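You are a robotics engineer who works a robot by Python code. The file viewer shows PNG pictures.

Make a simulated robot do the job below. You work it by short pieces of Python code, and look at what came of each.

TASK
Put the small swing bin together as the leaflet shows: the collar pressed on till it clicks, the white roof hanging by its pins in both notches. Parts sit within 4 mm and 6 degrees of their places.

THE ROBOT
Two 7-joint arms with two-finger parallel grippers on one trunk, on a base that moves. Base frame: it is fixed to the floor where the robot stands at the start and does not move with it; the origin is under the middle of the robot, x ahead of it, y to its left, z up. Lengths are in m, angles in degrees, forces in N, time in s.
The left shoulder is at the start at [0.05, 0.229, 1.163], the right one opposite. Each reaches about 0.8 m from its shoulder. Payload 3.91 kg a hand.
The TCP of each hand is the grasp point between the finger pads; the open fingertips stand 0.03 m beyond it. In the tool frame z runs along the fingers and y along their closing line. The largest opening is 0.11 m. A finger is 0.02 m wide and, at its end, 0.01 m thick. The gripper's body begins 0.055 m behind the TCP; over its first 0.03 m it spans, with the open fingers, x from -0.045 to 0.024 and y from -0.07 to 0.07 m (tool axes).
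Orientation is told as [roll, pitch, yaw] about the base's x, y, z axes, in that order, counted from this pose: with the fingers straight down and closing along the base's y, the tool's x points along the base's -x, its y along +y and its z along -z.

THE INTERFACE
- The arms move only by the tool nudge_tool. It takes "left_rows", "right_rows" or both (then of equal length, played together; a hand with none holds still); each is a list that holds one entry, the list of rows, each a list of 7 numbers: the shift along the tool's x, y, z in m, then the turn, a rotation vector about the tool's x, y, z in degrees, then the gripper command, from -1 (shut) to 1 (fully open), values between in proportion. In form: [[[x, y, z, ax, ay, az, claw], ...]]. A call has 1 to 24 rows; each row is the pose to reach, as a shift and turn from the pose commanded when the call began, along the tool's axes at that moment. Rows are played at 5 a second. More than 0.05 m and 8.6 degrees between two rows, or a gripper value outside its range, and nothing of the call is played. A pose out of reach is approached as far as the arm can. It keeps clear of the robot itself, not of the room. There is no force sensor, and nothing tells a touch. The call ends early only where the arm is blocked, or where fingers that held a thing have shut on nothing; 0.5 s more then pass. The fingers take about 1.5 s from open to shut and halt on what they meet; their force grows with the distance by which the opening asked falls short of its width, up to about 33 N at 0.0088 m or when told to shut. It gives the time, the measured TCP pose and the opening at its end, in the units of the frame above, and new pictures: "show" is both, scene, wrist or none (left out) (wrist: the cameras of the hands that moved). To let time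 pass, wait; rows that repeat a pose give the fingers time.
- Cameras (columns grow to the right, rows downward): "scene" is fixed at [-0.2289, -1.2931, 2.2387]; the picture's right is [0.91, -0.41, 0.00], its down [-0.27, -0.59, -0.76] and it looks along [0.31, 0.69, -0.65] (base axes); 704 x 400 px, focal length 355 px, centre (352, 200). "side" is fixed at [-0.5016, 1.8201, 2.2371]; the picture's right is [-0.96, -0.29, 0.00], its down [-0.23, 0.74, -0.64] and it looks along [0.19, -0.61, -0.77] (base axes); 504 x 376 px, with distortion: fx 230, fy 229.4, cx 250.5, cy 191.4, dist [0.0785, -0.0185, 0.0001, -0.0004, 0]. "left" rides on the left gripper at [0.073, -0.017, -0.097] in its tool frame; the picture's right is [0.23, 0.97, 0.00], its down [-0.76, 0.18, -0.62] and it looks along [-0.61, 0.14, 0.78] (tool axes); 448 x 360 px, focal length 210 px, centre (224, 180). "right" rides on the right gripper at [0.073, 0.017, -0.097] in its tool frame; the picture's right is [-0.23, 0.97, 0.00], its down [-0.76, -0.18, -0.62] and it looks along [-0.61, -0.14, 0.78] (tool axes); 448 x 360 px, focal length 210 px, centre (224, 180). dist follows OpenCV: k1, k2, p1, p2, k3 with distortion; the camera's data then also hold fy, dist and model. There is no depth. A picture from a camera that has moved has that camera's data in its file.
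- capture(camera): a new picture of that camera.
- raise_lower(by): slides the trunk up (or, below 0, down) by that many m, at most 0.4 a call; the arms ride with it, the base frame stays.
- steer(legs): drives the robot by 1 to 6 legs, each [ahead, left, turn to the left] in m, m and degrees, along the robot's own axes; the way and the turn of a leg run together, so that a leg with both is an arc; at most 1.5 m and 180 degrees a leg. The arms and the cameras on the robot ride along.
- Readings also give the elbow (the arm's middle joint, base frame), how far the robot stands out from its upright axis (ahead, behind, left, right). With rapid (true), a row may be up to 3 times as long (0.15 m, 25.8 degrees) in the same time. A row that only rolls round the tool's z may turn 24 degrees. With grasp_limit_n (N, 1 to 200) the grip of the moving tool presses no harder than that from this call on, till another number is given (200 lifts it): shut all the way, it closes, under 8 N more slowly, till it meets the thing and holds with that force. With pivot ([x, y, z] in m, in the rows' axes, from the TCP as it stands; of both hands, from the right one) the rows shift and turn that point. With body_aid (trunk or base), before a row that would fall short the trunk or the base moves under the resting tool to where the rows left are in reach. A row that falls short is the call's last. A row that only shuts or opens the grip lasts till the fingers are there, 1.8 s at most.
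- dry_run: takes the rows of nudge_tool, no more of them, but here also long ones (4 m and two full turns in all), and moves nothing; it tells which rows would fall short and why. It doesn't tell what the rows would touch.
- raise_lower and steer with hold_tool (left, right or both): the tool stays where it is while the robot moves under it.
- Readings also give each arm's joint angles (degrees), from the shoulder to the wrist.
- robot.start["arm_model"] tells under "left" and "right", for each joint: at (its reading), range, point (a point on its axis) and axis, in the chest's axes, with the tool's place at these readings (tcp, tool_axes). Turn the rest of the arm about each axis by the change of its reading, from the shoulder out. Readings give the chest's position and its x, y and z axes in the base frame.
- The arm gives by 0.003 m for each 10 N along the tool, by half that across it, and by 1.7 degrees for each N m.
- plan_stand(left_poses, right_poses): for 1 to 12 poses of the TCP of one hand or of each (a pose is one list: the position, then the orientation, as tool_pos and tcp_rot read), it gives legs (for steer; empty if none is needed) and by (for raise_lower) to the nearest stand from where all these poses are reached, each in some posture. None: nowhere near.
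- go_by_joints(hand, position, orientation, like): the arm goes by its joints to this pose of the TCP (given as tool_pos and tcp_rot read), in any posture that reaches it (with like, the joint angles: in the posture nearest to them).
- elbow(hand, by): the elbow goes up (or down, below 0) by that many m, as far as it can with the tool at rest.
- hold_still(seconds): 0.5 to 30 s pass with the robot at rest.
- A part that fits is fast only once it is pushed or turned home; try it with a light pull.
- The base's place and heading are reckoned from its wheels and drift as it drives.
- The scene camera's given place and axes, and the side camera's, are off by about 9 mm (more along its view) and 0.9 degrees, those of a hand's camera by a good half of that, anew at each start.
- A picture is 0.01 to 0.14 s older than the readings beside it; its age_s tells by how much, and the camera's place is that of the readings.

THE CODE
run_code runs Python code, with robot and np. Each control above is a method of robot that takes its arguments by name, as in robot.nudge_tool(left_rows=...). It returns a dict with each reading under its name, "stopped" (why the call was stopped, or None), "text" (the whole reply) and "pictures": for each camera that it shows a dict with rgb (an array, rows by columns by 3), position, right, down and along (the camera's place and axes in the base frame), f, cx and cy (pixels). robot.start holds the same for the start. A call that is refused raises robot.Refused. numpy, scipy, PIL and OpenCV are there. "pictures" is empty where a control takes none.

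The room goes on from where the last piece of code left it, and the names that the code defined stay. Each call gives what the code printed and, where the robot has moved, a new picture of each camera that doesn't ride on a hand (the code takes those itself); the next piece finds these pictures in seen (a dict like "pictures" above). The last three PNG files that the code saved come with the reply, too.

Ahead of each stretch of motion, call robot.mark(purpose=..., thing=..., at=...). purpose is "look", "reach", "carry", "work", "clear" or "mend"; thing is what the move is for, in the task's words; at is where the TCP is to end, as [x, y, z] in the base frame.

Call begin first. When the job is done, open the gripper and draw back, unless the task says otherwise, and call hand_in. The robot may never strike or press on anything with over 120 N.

Request:
begin()

```text
The code runs in /workdir/runs/start0.
time_s: 0.0
left_tool_pos: [0.3187, 0.2694, 1.141]
left_tcp_rot: [0.0, 0.0, 0.0]
left_gripper_width: 0.11
left_joint angles: [-16.6, 120.9, 41.2, 124.6, -53.8, 89.4, -130.0]
left_elbow: [0.1125, 0.4897, 1.3197]
right_tool_pos: [0.2845, -0.3521, 1.15]
right_tcp_rot: [0.0, 0.0, -0.1]
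right_gripper_width: 0.11
right_joint angles: [15.8, 113.3, 10.2, 124.8, -56.0, 97.4, -144.0]
right_elbow: [0.033, -0.5141, 1.2897]
trunk travel left (down, up): [-0.383, 0.12]
robot x, y, heading: [0.0001, -0.0024, -0.1]
stands out: [0.366, 0.295, 0.561, 0.586]
chest position: [-0.0007, -0.0001, 1.1626]
chest axes: [[1.0, 0.0, 0.0], [0.0, 1.0, 0.0], [0.0, 0.0, 1.0]]
at 0 s; pictures: scene, side
```

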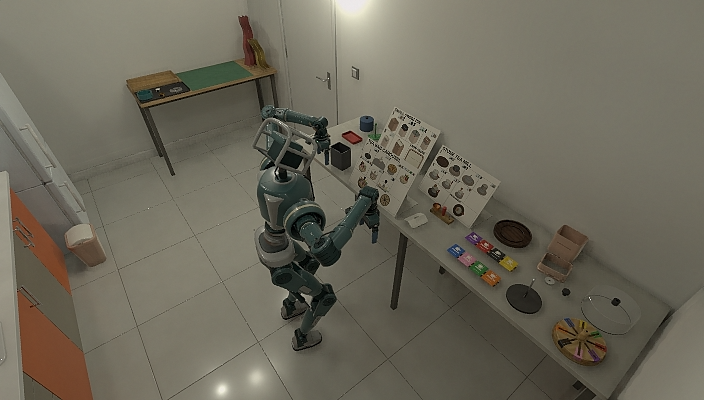

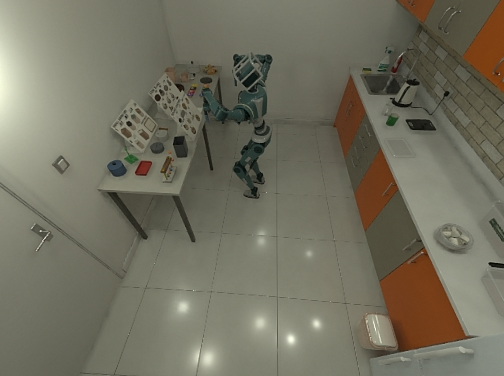

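```python
from PIL import Image
import cv2
print(robot.start.keys())
print(robot.start['arm_model'])
def up(rgb,box,k,name):
    im=Image.fromarray(rgb).crop(box); im=im.resize((im.width*k,im.height*k),Image.BICUBIC); im.save(name)
P=robot.start['pictures']
for k,v in P.items(): print(k,{a:b for a,b in v.items() if a!='rgb'})
L=robot.capture(camera='left')['pictures']['left']
R=robot.capture(camera='right')['pictures']['right']
print({a:b for a,b in L.items() if a!='rgb'})
up(P['scene']['rgb'],(300,90,520,250),6,'a.png')
up(P['side']['rgb'],(90,60,240,210),7,'b.png')
Image.fromarray(np.hstack([L['rgb'],R['rgb']])).resize((1792,720),Image.BICUBIC).save('c.png')
```

```text
dict_keys(['stopped', 'text', 'time_s', 'left_tool_pos', 'left_tcp_rot', 'left_gripper_width', 'left_joint angles', 'left_elbow', 'right_tool_pos', 'right_tcp_rot', 'right_gripper_width', 'right_joint angles', 'right_elbow', 'trunk travel left (down, up)', 'robot x, y, heading', 'stands out', 'chest position', 'chest axes', 'pictures', 'arm_model'])
{'left': {'at': [-16.61, 120.86, 41.25, 124.61, -53.76, 89.42, -129.97], 'range': [[-66.0, 170.0], [-23.0, 147.0], [-147.0, 147.0], [2.0, 144.0], [-164.0, 164.0], [-115.0, 115.0], [-172.0, 172.0]], 'point': [[0.05, 0.1646, 0.0], [0.05, 0.229, 0.0], [0.0636, 0.3088, 0.0457], [0.1131, 0.4883, 0.1589], [0.1873, 0.4251, 0.1698], [0.3184, 0.2688, 0.1678], [0.3184, 0.2688, 0.1128]], 'axis': [[0.0, -1.0, 0.0], [0.9583, 0.0, -0.2859], [-0.1466, -0.8584, -0.4916], [0.4473, 0.3857, -0.8069], [-0.6428, 0.7659, 0.0098], [0.766, 0.6429, -0.0007], [0.0003, 0.0007, 1.0]], 'slides': [False, False, False, False, False, False, False], 'tcp': [0.3183, 0.2687, -0.0222], 'tool_axes': [[-1.0, -0.0005, 0.0003], [-0.0005, 1.0, -0.0007], [-0.0003, -0.0007, -1.0]]}, 'right': {'at':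 [15.81, 113.34, 10.17, 124.83, -55.97, 97.44, -143.97], 'range': [[-66.0, 170.0], [-23.0, 147.0], [-147.0, 147.0], [2.0, 144.0], [-164.0, 164.0], [-115.0, 115.0], [-172.0, 172.0]], 'point': [[0.05, -0.1646, 0.0], [0.05, -0.229, 0.0], [0.04, -0.3144, 0.0354], [0.0346, -0.5122, 0.1266], [0.1202, -0.4707, 0.1503], [0.284, -0.3519, 0.1769], [0.284, -0.3519, 0.1219]], 'axis': [[0.0, -1.0, 0.0], [-0.9622, 0.0, -0.2725], [-0.1079, -0.9182, 0.3811], [-0.4162, 0.3899, 0.8214], [0.8027, 0.5819, 0.1305], [-0.5869, 0.8097, -0.0004], [0.001, 0.0002, -1.0]], 'slides': [False, False, False, False, False, False, False], 'tcp': [0.2842, -0.3519, -0.0131], 'tool_axes': [[-1.0, 0.0017, -0.001], [0.0017, 1.0, 0.0002], [0.001, 0.0002, -1.0]]}}
scene {'position': array([-0.2289, -1.2931,  2.2387]), 'right': array([ 0.9122, -0.4097,  0.    ]), 'down': array([-0.2665, -0.5933, -0.7596]), 'along': array([ 0.3112,  0.6929, -0.6504]), 'f': 354.8, 'cx': 352.0, 'cy': 200.0, 'age_s': 0.115}
right {'position': array([ 0.2103, -0.334 ,  1.2463]), 'right': array([2.283e-01, 9.736e-01, 5.000e-04]), 'down': array([ 0.7605, -0.1786,  0.6243]), 'along': array([ 0.608 , -0.1422, -0.7812]), 'f': 209.8, 'cx': 224.0, 'cy': 180.0, 'age_s': 0.135}
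left {'position': array([0.2451, 0.2531, 1.2383]), 'right': array([-2.262e-01,  9.741e-01,  2.000e-04]), 'down': array([0.7624, 0.1769, 0.6225]), 'along': array([ 0.6063,  0.141 , -0.7826]), 'f': 209.8, 'cx': 224.0, 'cy': 180.0, 'age_s': 0.113}
side {'position': array([-0.5016,  1.8201,  2.2371]), 'right': array([-0.9563, -0.2922,  0.    ]), 'down': array([-0.2257,  0.7384, -0.6354]), 'along': array([ 0.1857, -0.6077, -0.7721]), 'f': 230.0, 'cx': 250.5, 'cy': 191.4, 'fy': 229.4, 'dist': array([ 0.0785, -0.0185,  0.0001, -0.0004,  0.    ]), 'model': 'radial', 'age_s': 0.119}
{'position': array([0.2451, 0.2531, 1.2383]), 'right': array([-2.262e-01,  9.741e-01,  2.000e-04]), 'down': array([0.7624, 0.1769, 0.6225]), 'along': array([ 0.6063,  0.141 , -0.7826]), 'f': 209.8, 'cx': 224.0, 'cy': 180.0, 'age_s': 0.113}
at 0 s; pictures: a.png, b.png, c.png
```

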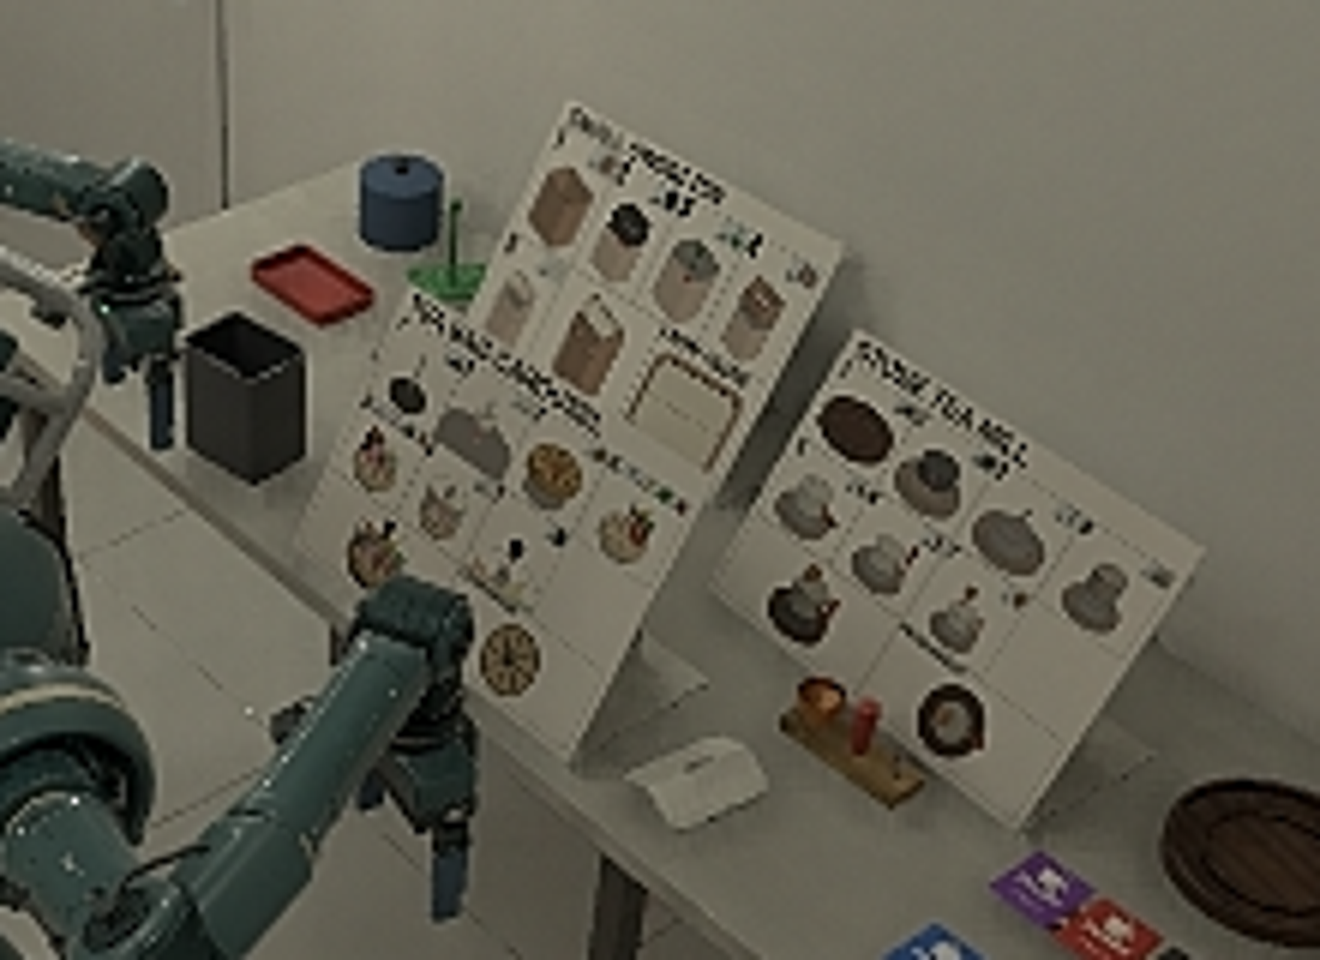

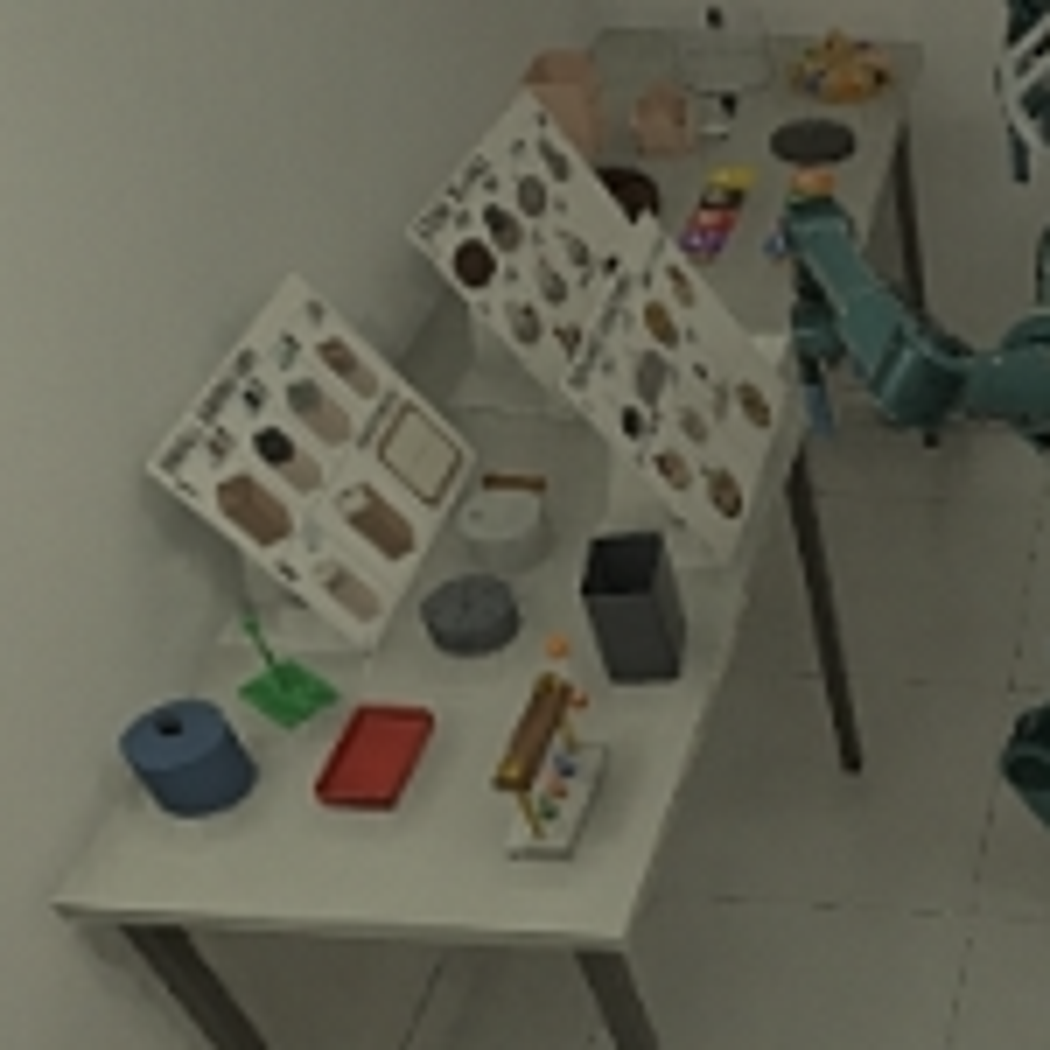

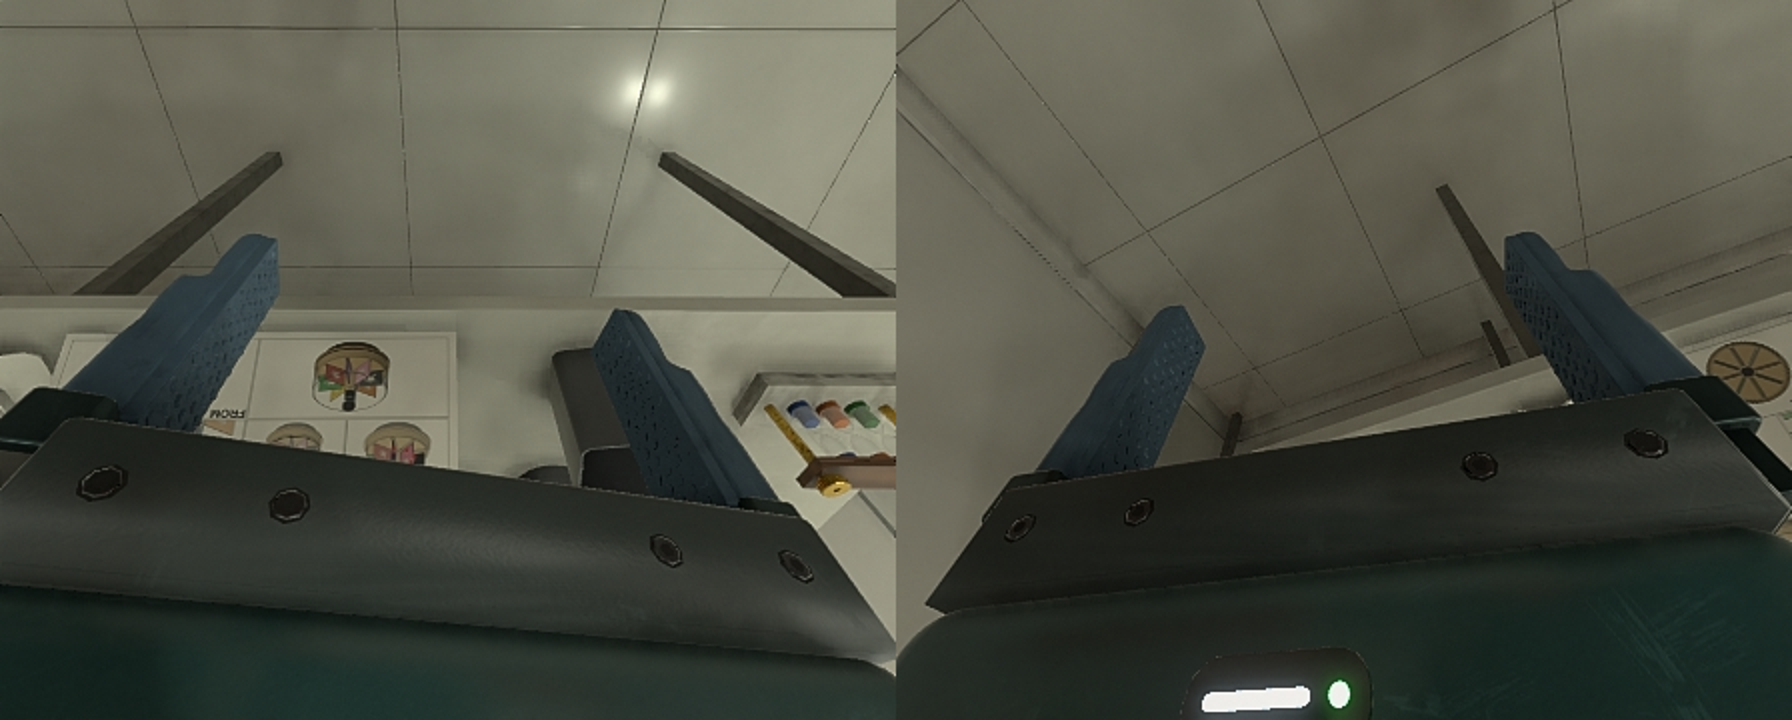

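```python
def avg(cam,n=8):
    ims=[robot.capture(camera=cam)['pictures'][cam] for i in range(n)]
    d=dict(ims[-1]); d['rgb']=np.clip(np.mean([i['rgb'].astype(float) for i in ims],0),0,255).astype(np.uint8); return d
S=avg('scene'); D=avg('side')
def up(rgb,box,k,name,g=1.0):
    im=Image.fromarray(np.clip(rgb.astype(float)*g,0,255).astype(np.uint8)).crop(box); im=im.resize((int(im.width*k),int(im.height*k)),Image.LANCZOS); im.save(name)
up(S['rgb'],(480,190,680,390),6,'a.png',1.4)
up(S['rgb'],(370,100,450,180),14,'b.png',1.4)
up(D['rgb'],(105,92,170,157),16,'c.png',1.4)
```

```text
at 0 s; pictures: a.png, b.png, c.png
```

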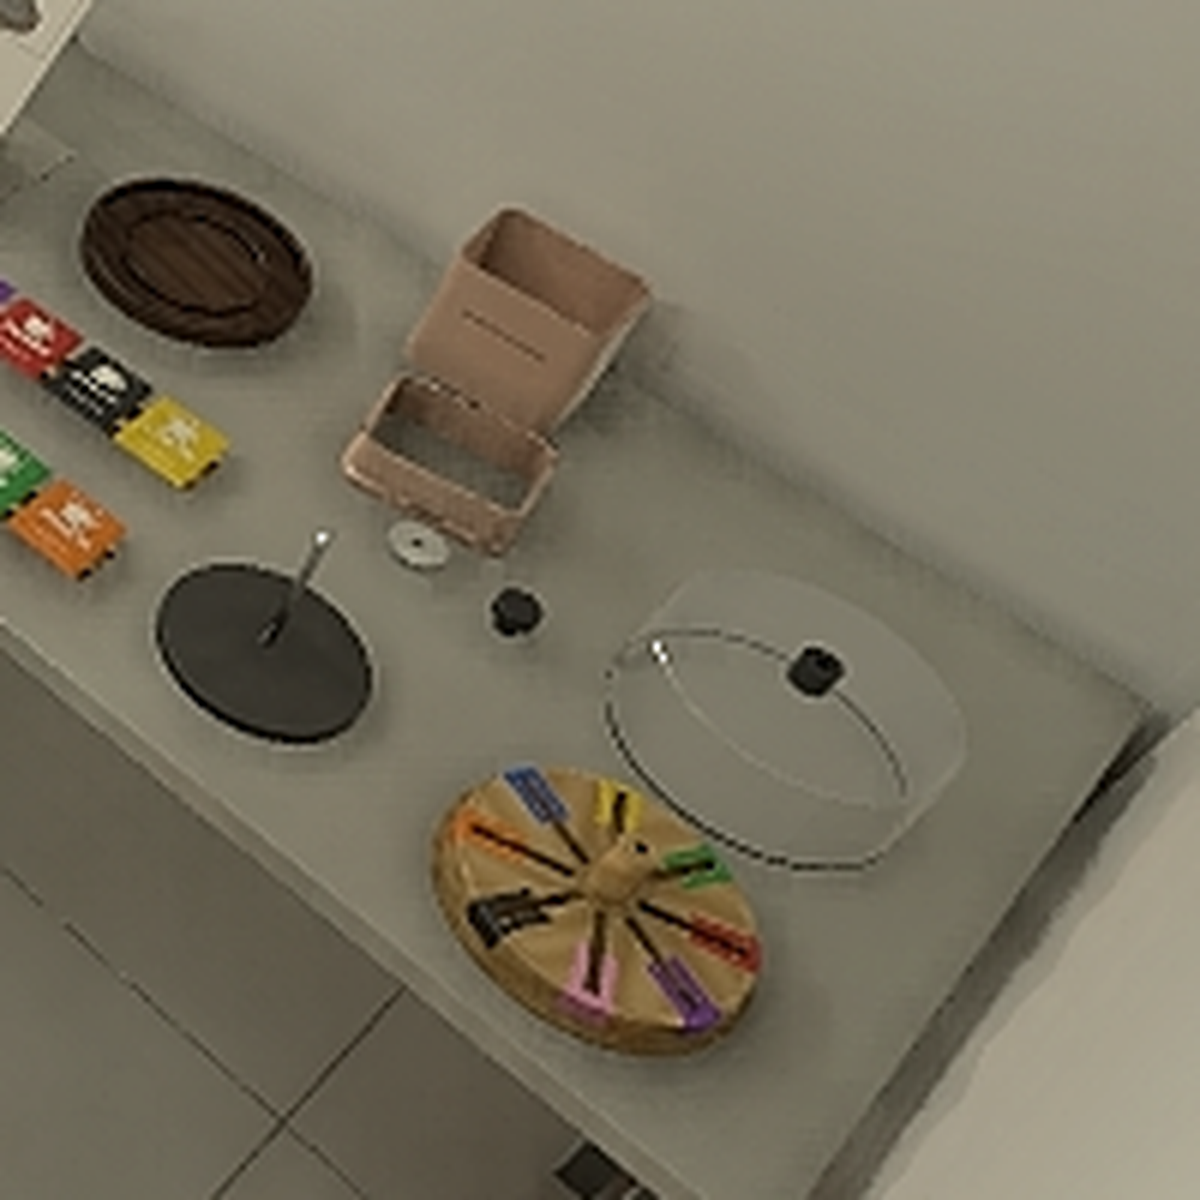

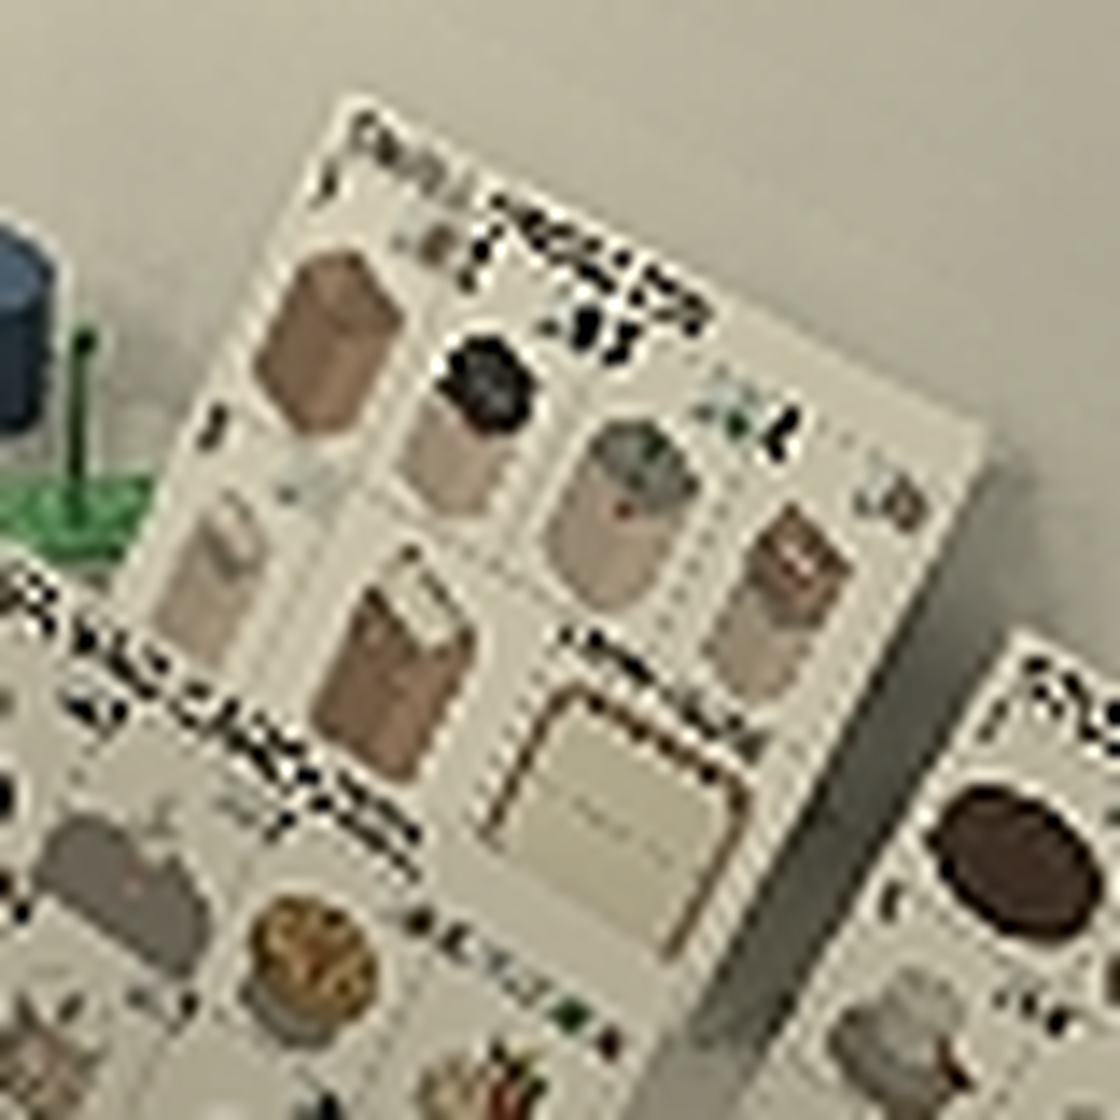

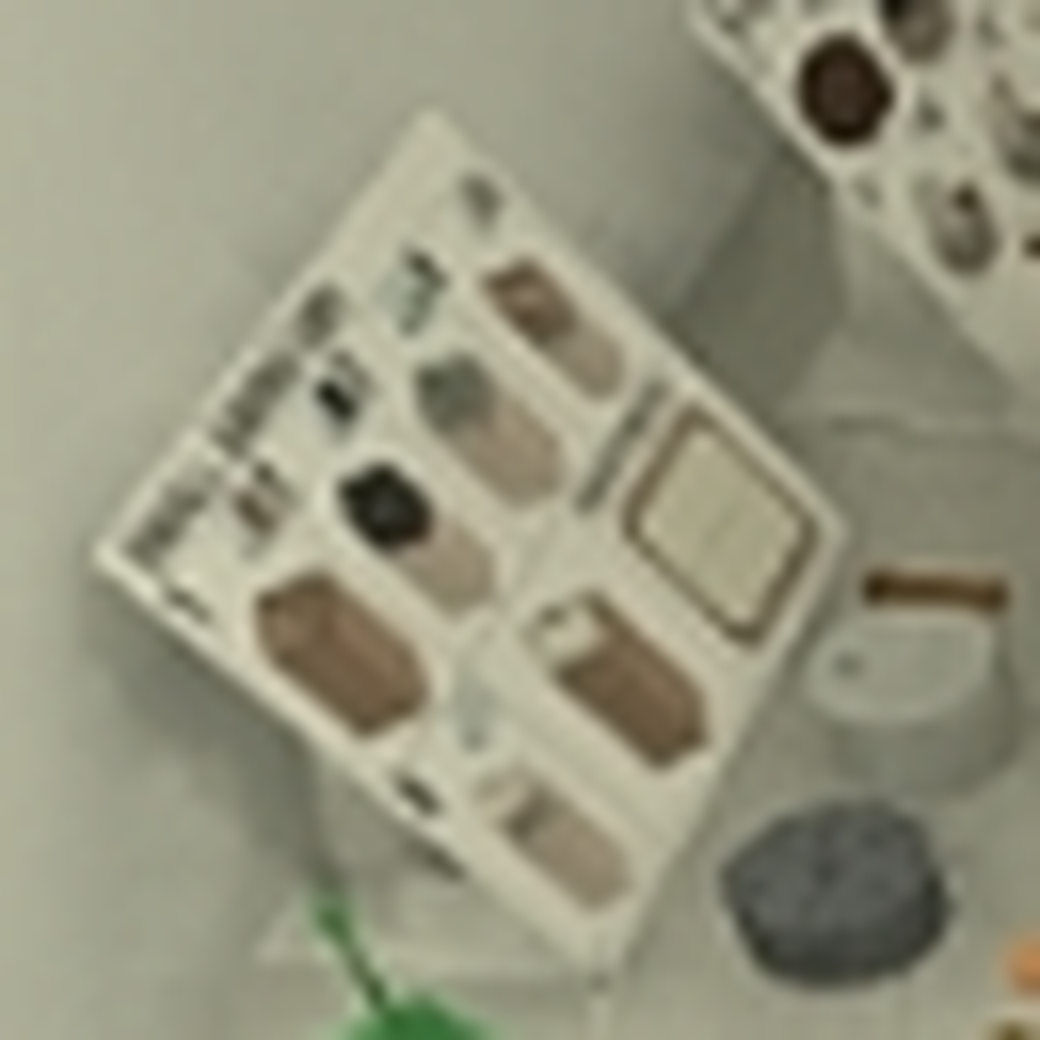

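```python
from scipy.spatial.transform import Rotation as Rot
np.set_printoptions(precision=4,suppress=True)
def ray(c,u,v):
    if 'dist' in c:
        K=np.array([[c['f'],0,c['cx']],[0,c['fy'],c['cy']],[0,0,1.]])
        x,y=cv2.undistortPoints(np.array([[[u,v]]],float),K,np.array(c['dist']))[0,0]
    else: x=(u-c['cx'])/c['f']; y=(v-c['cy'])/c['f']
    d=c['along']+x*c['right']+y*c['down']; return np.array(c['position']),d/np.linalg.norm(d)
def onz(c,u,v,z):
    o,d=ray(c,u,v); return o+d*(z-o[2])/d[2]
def tri(obs):
    A=np.zeros((3,3));b=np.zeros(3); rs=[ray(*o) for o in obs]
    for o,d in rs:
        M=np.eye(3)-np.outer(d,d);A+=M;b+=M@o
    p=np.linalg.solve(A,b); return p,[float(np.round(np.linalg.norm(np.cross(p-o,d)),4)) for o,d in rs]
def proj(c,p):
    q=np.atleast_2d(p)-c['position']; x=q@c['right']/(q@c['along']); y=q@c['down']/(q@c['along'])
    if 'dist' in c:
        k1,k2,p1,p2,k3=c['dist']; r2=x*x+y*y; s=1+k1*r2+k2*r2*r2
        x,y=x*s+2*p1*x*y+p2*(r2+2*x*x),y*s+p1*(r2+2*y*y)+2*p2*x*y
    return np.c_[c['cx']+c['f']*x,c['cy']+c.get('fy',c['f'])*y]
sa=lambda x,y:(S,300+x/6,90+y/6)
db=lambda x,y:(D,90+x/7,60+y/7)
for n,a,b in [('leaf TL',(570,100),(146,464)),('leaf TR',(845,243),(296,272)),('car TL',(412,286),(565,398)),('car BL',(290,545),(724,567)),('mill TL',(857,326),(408,237)),('mill TR',(1205,547),(527,88)),('blue top',(402,166),(168,725)),('green tip',(456,203),(247,622)),('red',(312,283),(375,757)),('black top',(247,343),(624,565))]:
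    print(n,tri([sa(*a),db(*b)]))
sc=lambda x,y:(S,480+x/6,190+y/6)
for n,a,b in [('disc',(265,650),(813,140)),('knob',(516,612),(729,102))]:
    print(n,tri([sc(*a),db(*b)]))
up(D['rgb'],(150,55,230,115),14,'a.png',1.4)
up(S['rgb'],(385,190,475,250),14,'b.png',1.4)
up(D['rgb'],(95,125,205,200),12,'c.png',1.4)
```

```text
leaf TL (array([0.9733, 0.6553, 1.1449]), [0.0055, 0.0055])
leaf TR (array([1.0662, 0.2517, 1.1438]), [0.0022, 0.0022])
car TL (array([0.6317, 0.375 , 1.1312]), [0.0014, 0.0014])
car BL (array([0.4879, 0.3376, 0.8832]), [0.0121, 0.0121])
mill TL (array([0.9917, 0.1221, 1.1374]), [0.0031, 0.0031])
mill TR (array([ 1.0528, -0.295 ,  1.1408]), [0.005, 0.005])
blue top (array([0.8715, 0.8737, 0.9797]), [0.0056, 0.0056])
green tip (array([0.8695, 0.7232, 1.0037]), [0.0063, 0.0063])
red (array([0.71  , 0.7875, 0.8978]), [0.006, 0.006])
black top (array([0.5101, 0.5145, 1.018 ]), [0.0044, 0.0044])
disc (array([ 0.8505, -0.7724,  0.8861]), [0.0087, 0.0087])
knob (array([ 1.0347, -0.8291,  0.8991]), [0.0081, 0.0081])
at 0 s; pictures: a.png, b.png, c.png
```

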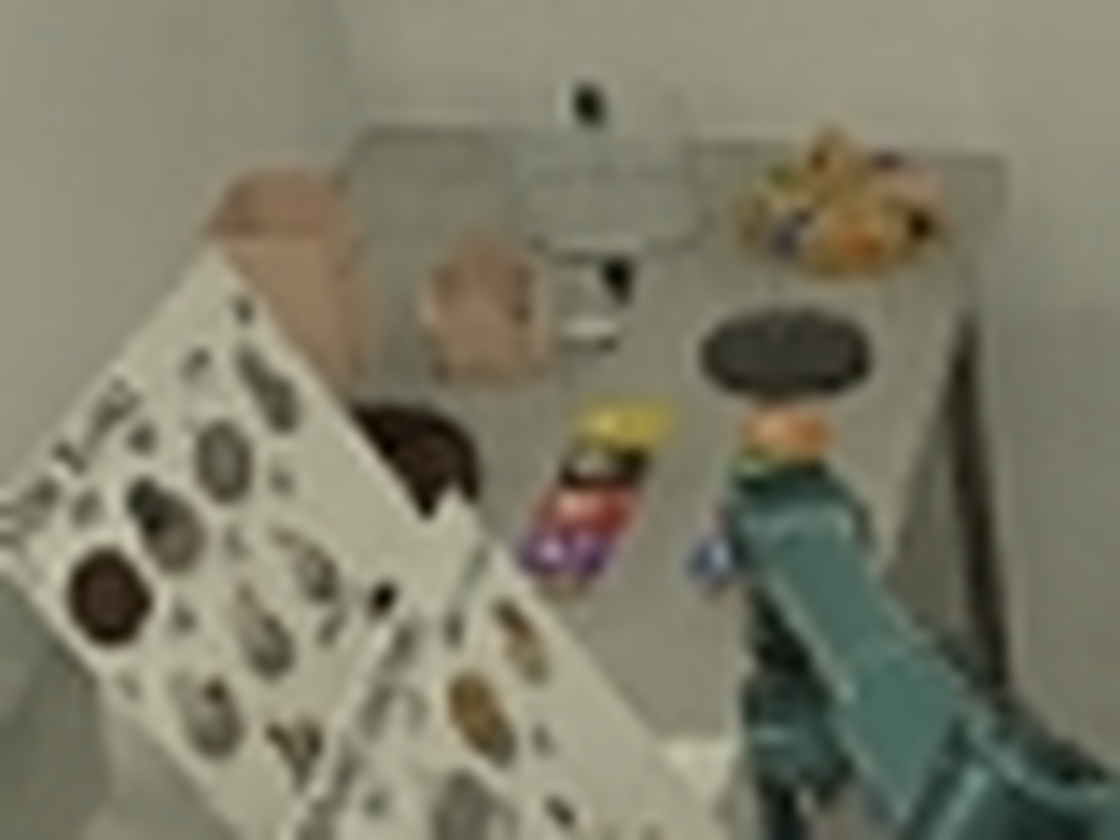

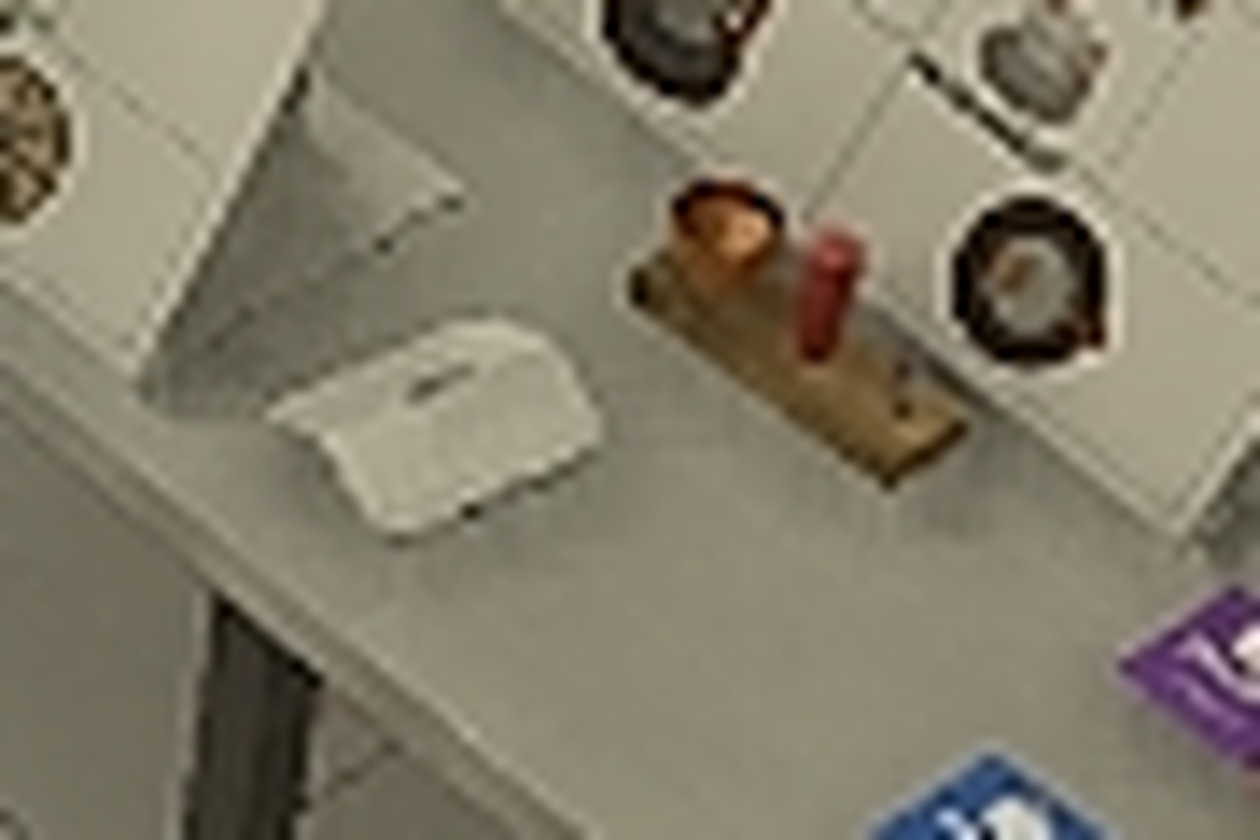

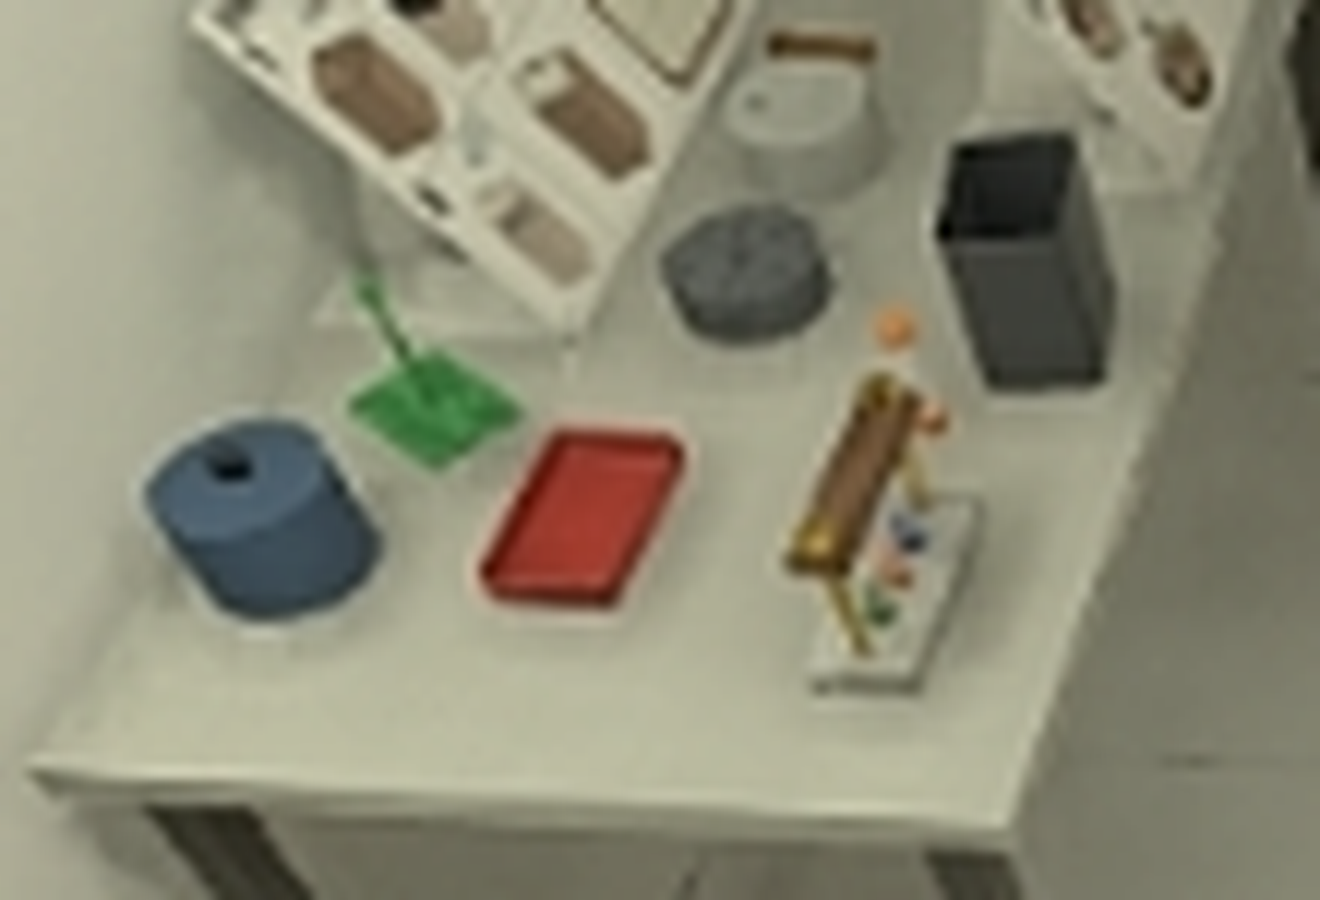

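```python
def ortho(c,x0,x1,y0,y1,z,res,g=1.4,step=0.1):
    # image: up=+x, right=-y
    xs=np.arange(x1,x0,-res); ys=np.arange(y1,y0,-res)
    X,Y=np.meshgrid(xs,ys,indexing='ij')
    pts=np.c_[X.ravel(),Y.ravel(),np.full(X.size,z)]
    uv=proj(c,pts).astype(np.float32)-0.5
    im=cv2.remap(c['rgb'],uv[:,0].reshape(X.shape),uv[:,1].reshape(X.shape),cv2.INTER_CUBIC)
    im=np.clip(im*g,0,255).astype(np.uint8)
    if step:
      ov=im.copy()
      for x in np.arange(np.ceil(x0/step)*step,x1,step):
        r=int(round((x1-x)/res)); cv2.line(ov,(0,r),(im.shape[1],r),(255,255,0),1)
      for y in np.arange(np.ceil(y0/step)*step,y1,step):
        r=int(round((y1-y)/res)); cv2.line(ov,(r,0),(r,im.shape[0]),(255,255,0),1)
      im=cv2.addWeighted(im,0.7,ov,0.3,0)
      for x in np.arange(np.ceil(x0/step)*step,x1,step):
        r=int(round((x1-x)/res)); cv2.putText(im,'%.2f'%x,(0,r),0,0.4,(0,0,255),1)
      for y in np.arange(np.ceil(y0/step)*step,y1,step):
        r=int(round((y1-y)/res)); cv2.putText(im,'%.2f'%y,(r,12),0,0.4,(0,0,255),1)
    return im
def save(im,n): Image.fromarray(im).save(n)
save(ortho(S,0.2,1.5,-1.35,1.15,0.88,0.0016),'a.png')
save(ortho(D,0.2,1.5,-1.35,1.15,0.88,0.0016),'b.png')
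save(np.hstack([ortho(S,-1.5,1.5,-1.7,1.5,0.0,0.004,step=0.5),ortho(D,-1.5,1.5,-1.7,1.5,0.0,0.004,step=0.5)]),'c.png')
```

```text
at 0 s; pictures: a.png, b.png, c.png
```

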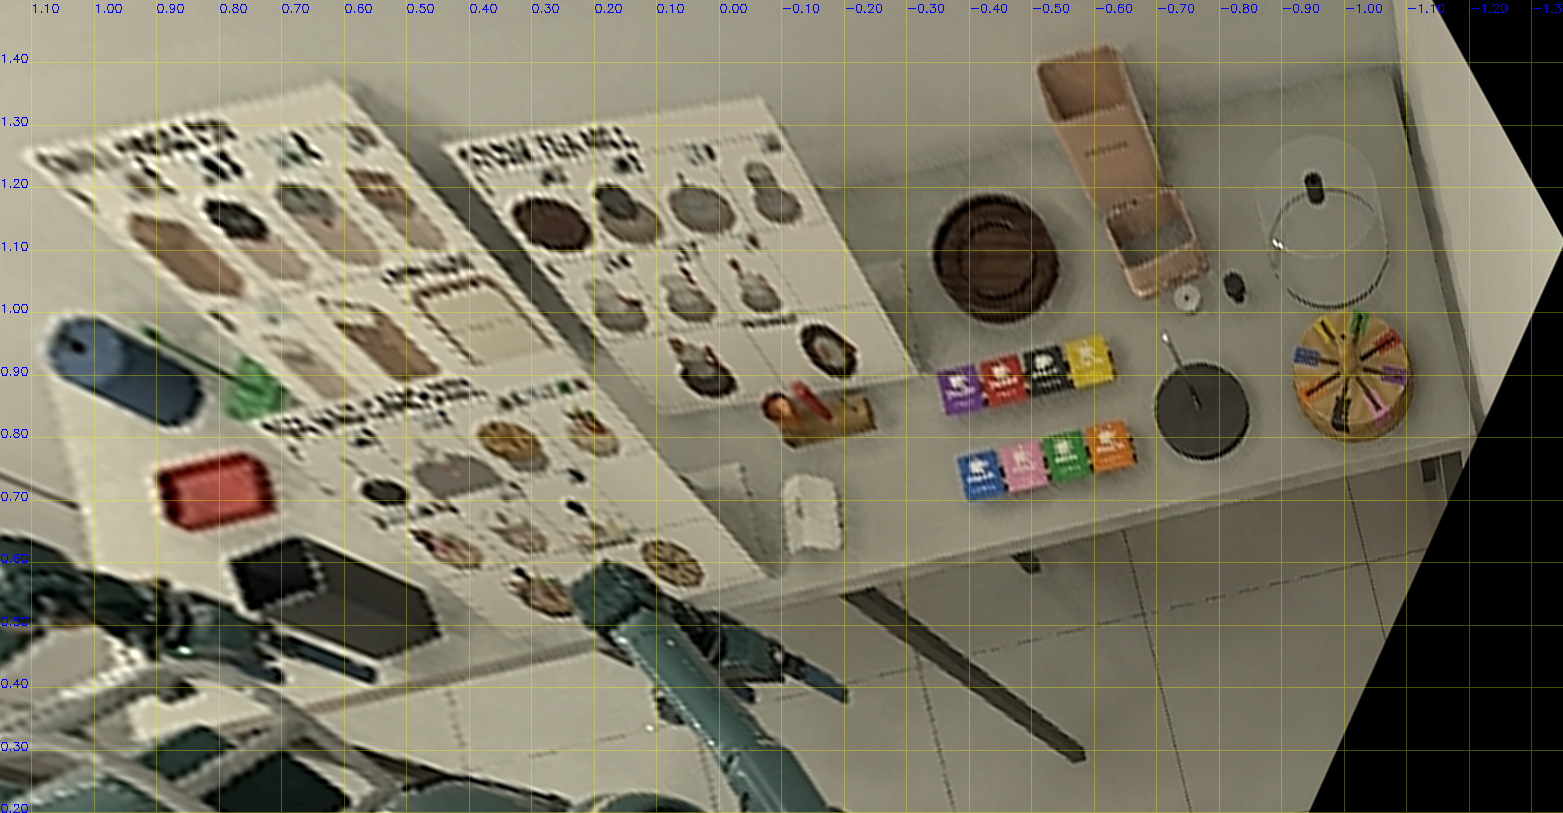

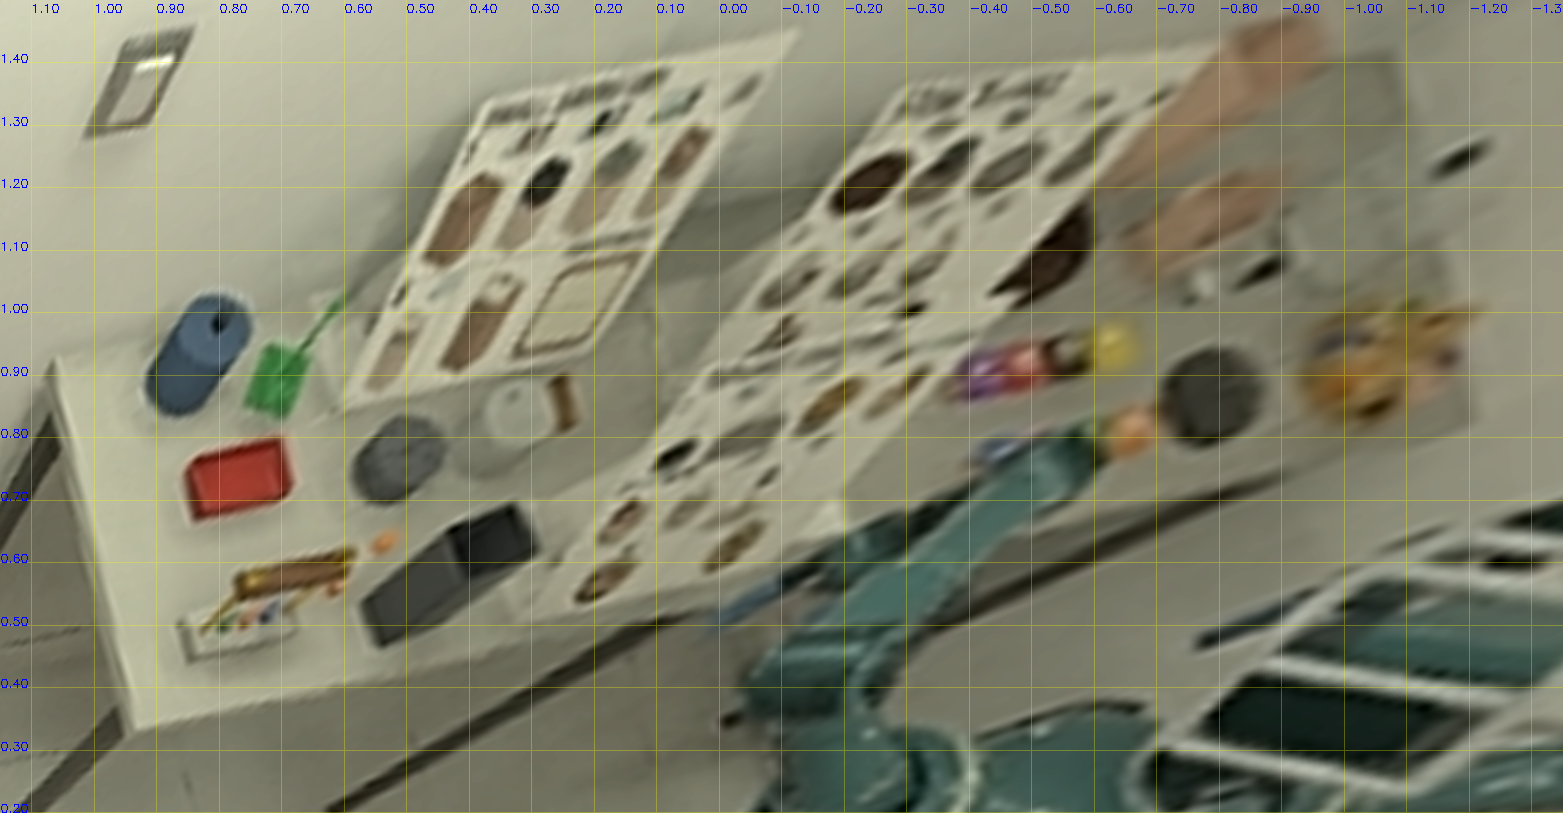

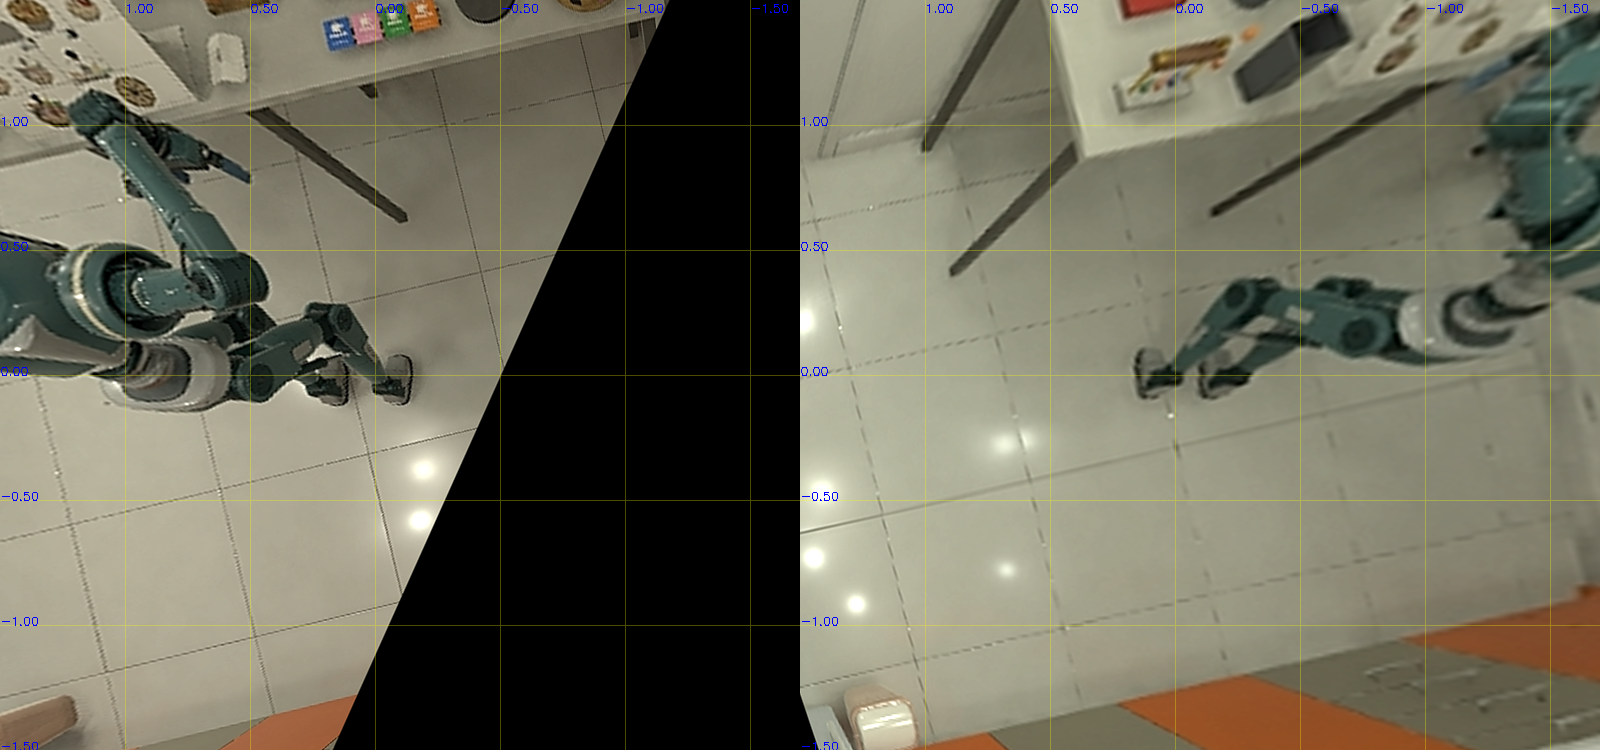

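```python
def planeview(c,o,e1,e2,w,h,res,g=1.4):
    a=np.arange(0,w,res); b=np.arange(0,h,res)
    A,B=np.meshgrid(a,b)
    pts=np.array(o)+A.reshape(-1,1)*np.array(e1)+B.reshape(-1,1)*np.array(e2)
    uv=proj(c,pts).astype(np.float32)-0.5
    im=cv2.remap(c['rgb'],uv[:,0].reshape(A.shape),uv[:,1].reshape(A.shape),cv2.INTER_CUBIC)
    return np.clip(im*g,0,255).astype(np.uint8)
ims=[]
for c in (S,D):
    im=planeview(c,[-0.4,0,1.6],[1,0,0],[0,0,-1],1.0,1.6,0.0016)
    for z in np.arange(0,1.6,0.1):
        r=int((1.6-z)/0.0016); cv2.line(im,(0,r),(625,r),(255,255,0),1); cv2.putText(im,'%.1f'%z,(0,r),0,0.4,(0,0,255),1)
    for x in np.arange(-0.4,0.6,0.1):
        r=int((x+0.4)/0.0016); cv2.line(im,(r,0),(r,1000),(255,255,0),1); cv2.putText(im,'%.1f'%x,(r,12),0,0.4,(0,0,255),1)
    ims.append(im)
save(np.hstack(ims),'a.png')
up(S['rgb'],(230,95,400,360),4,'b.png',1.5)
up(D['rgb'],(190,45,290,205),7,'c.png',1.5)
```

```text
at 0 s; pictures: a.png, b.png, c.png
```

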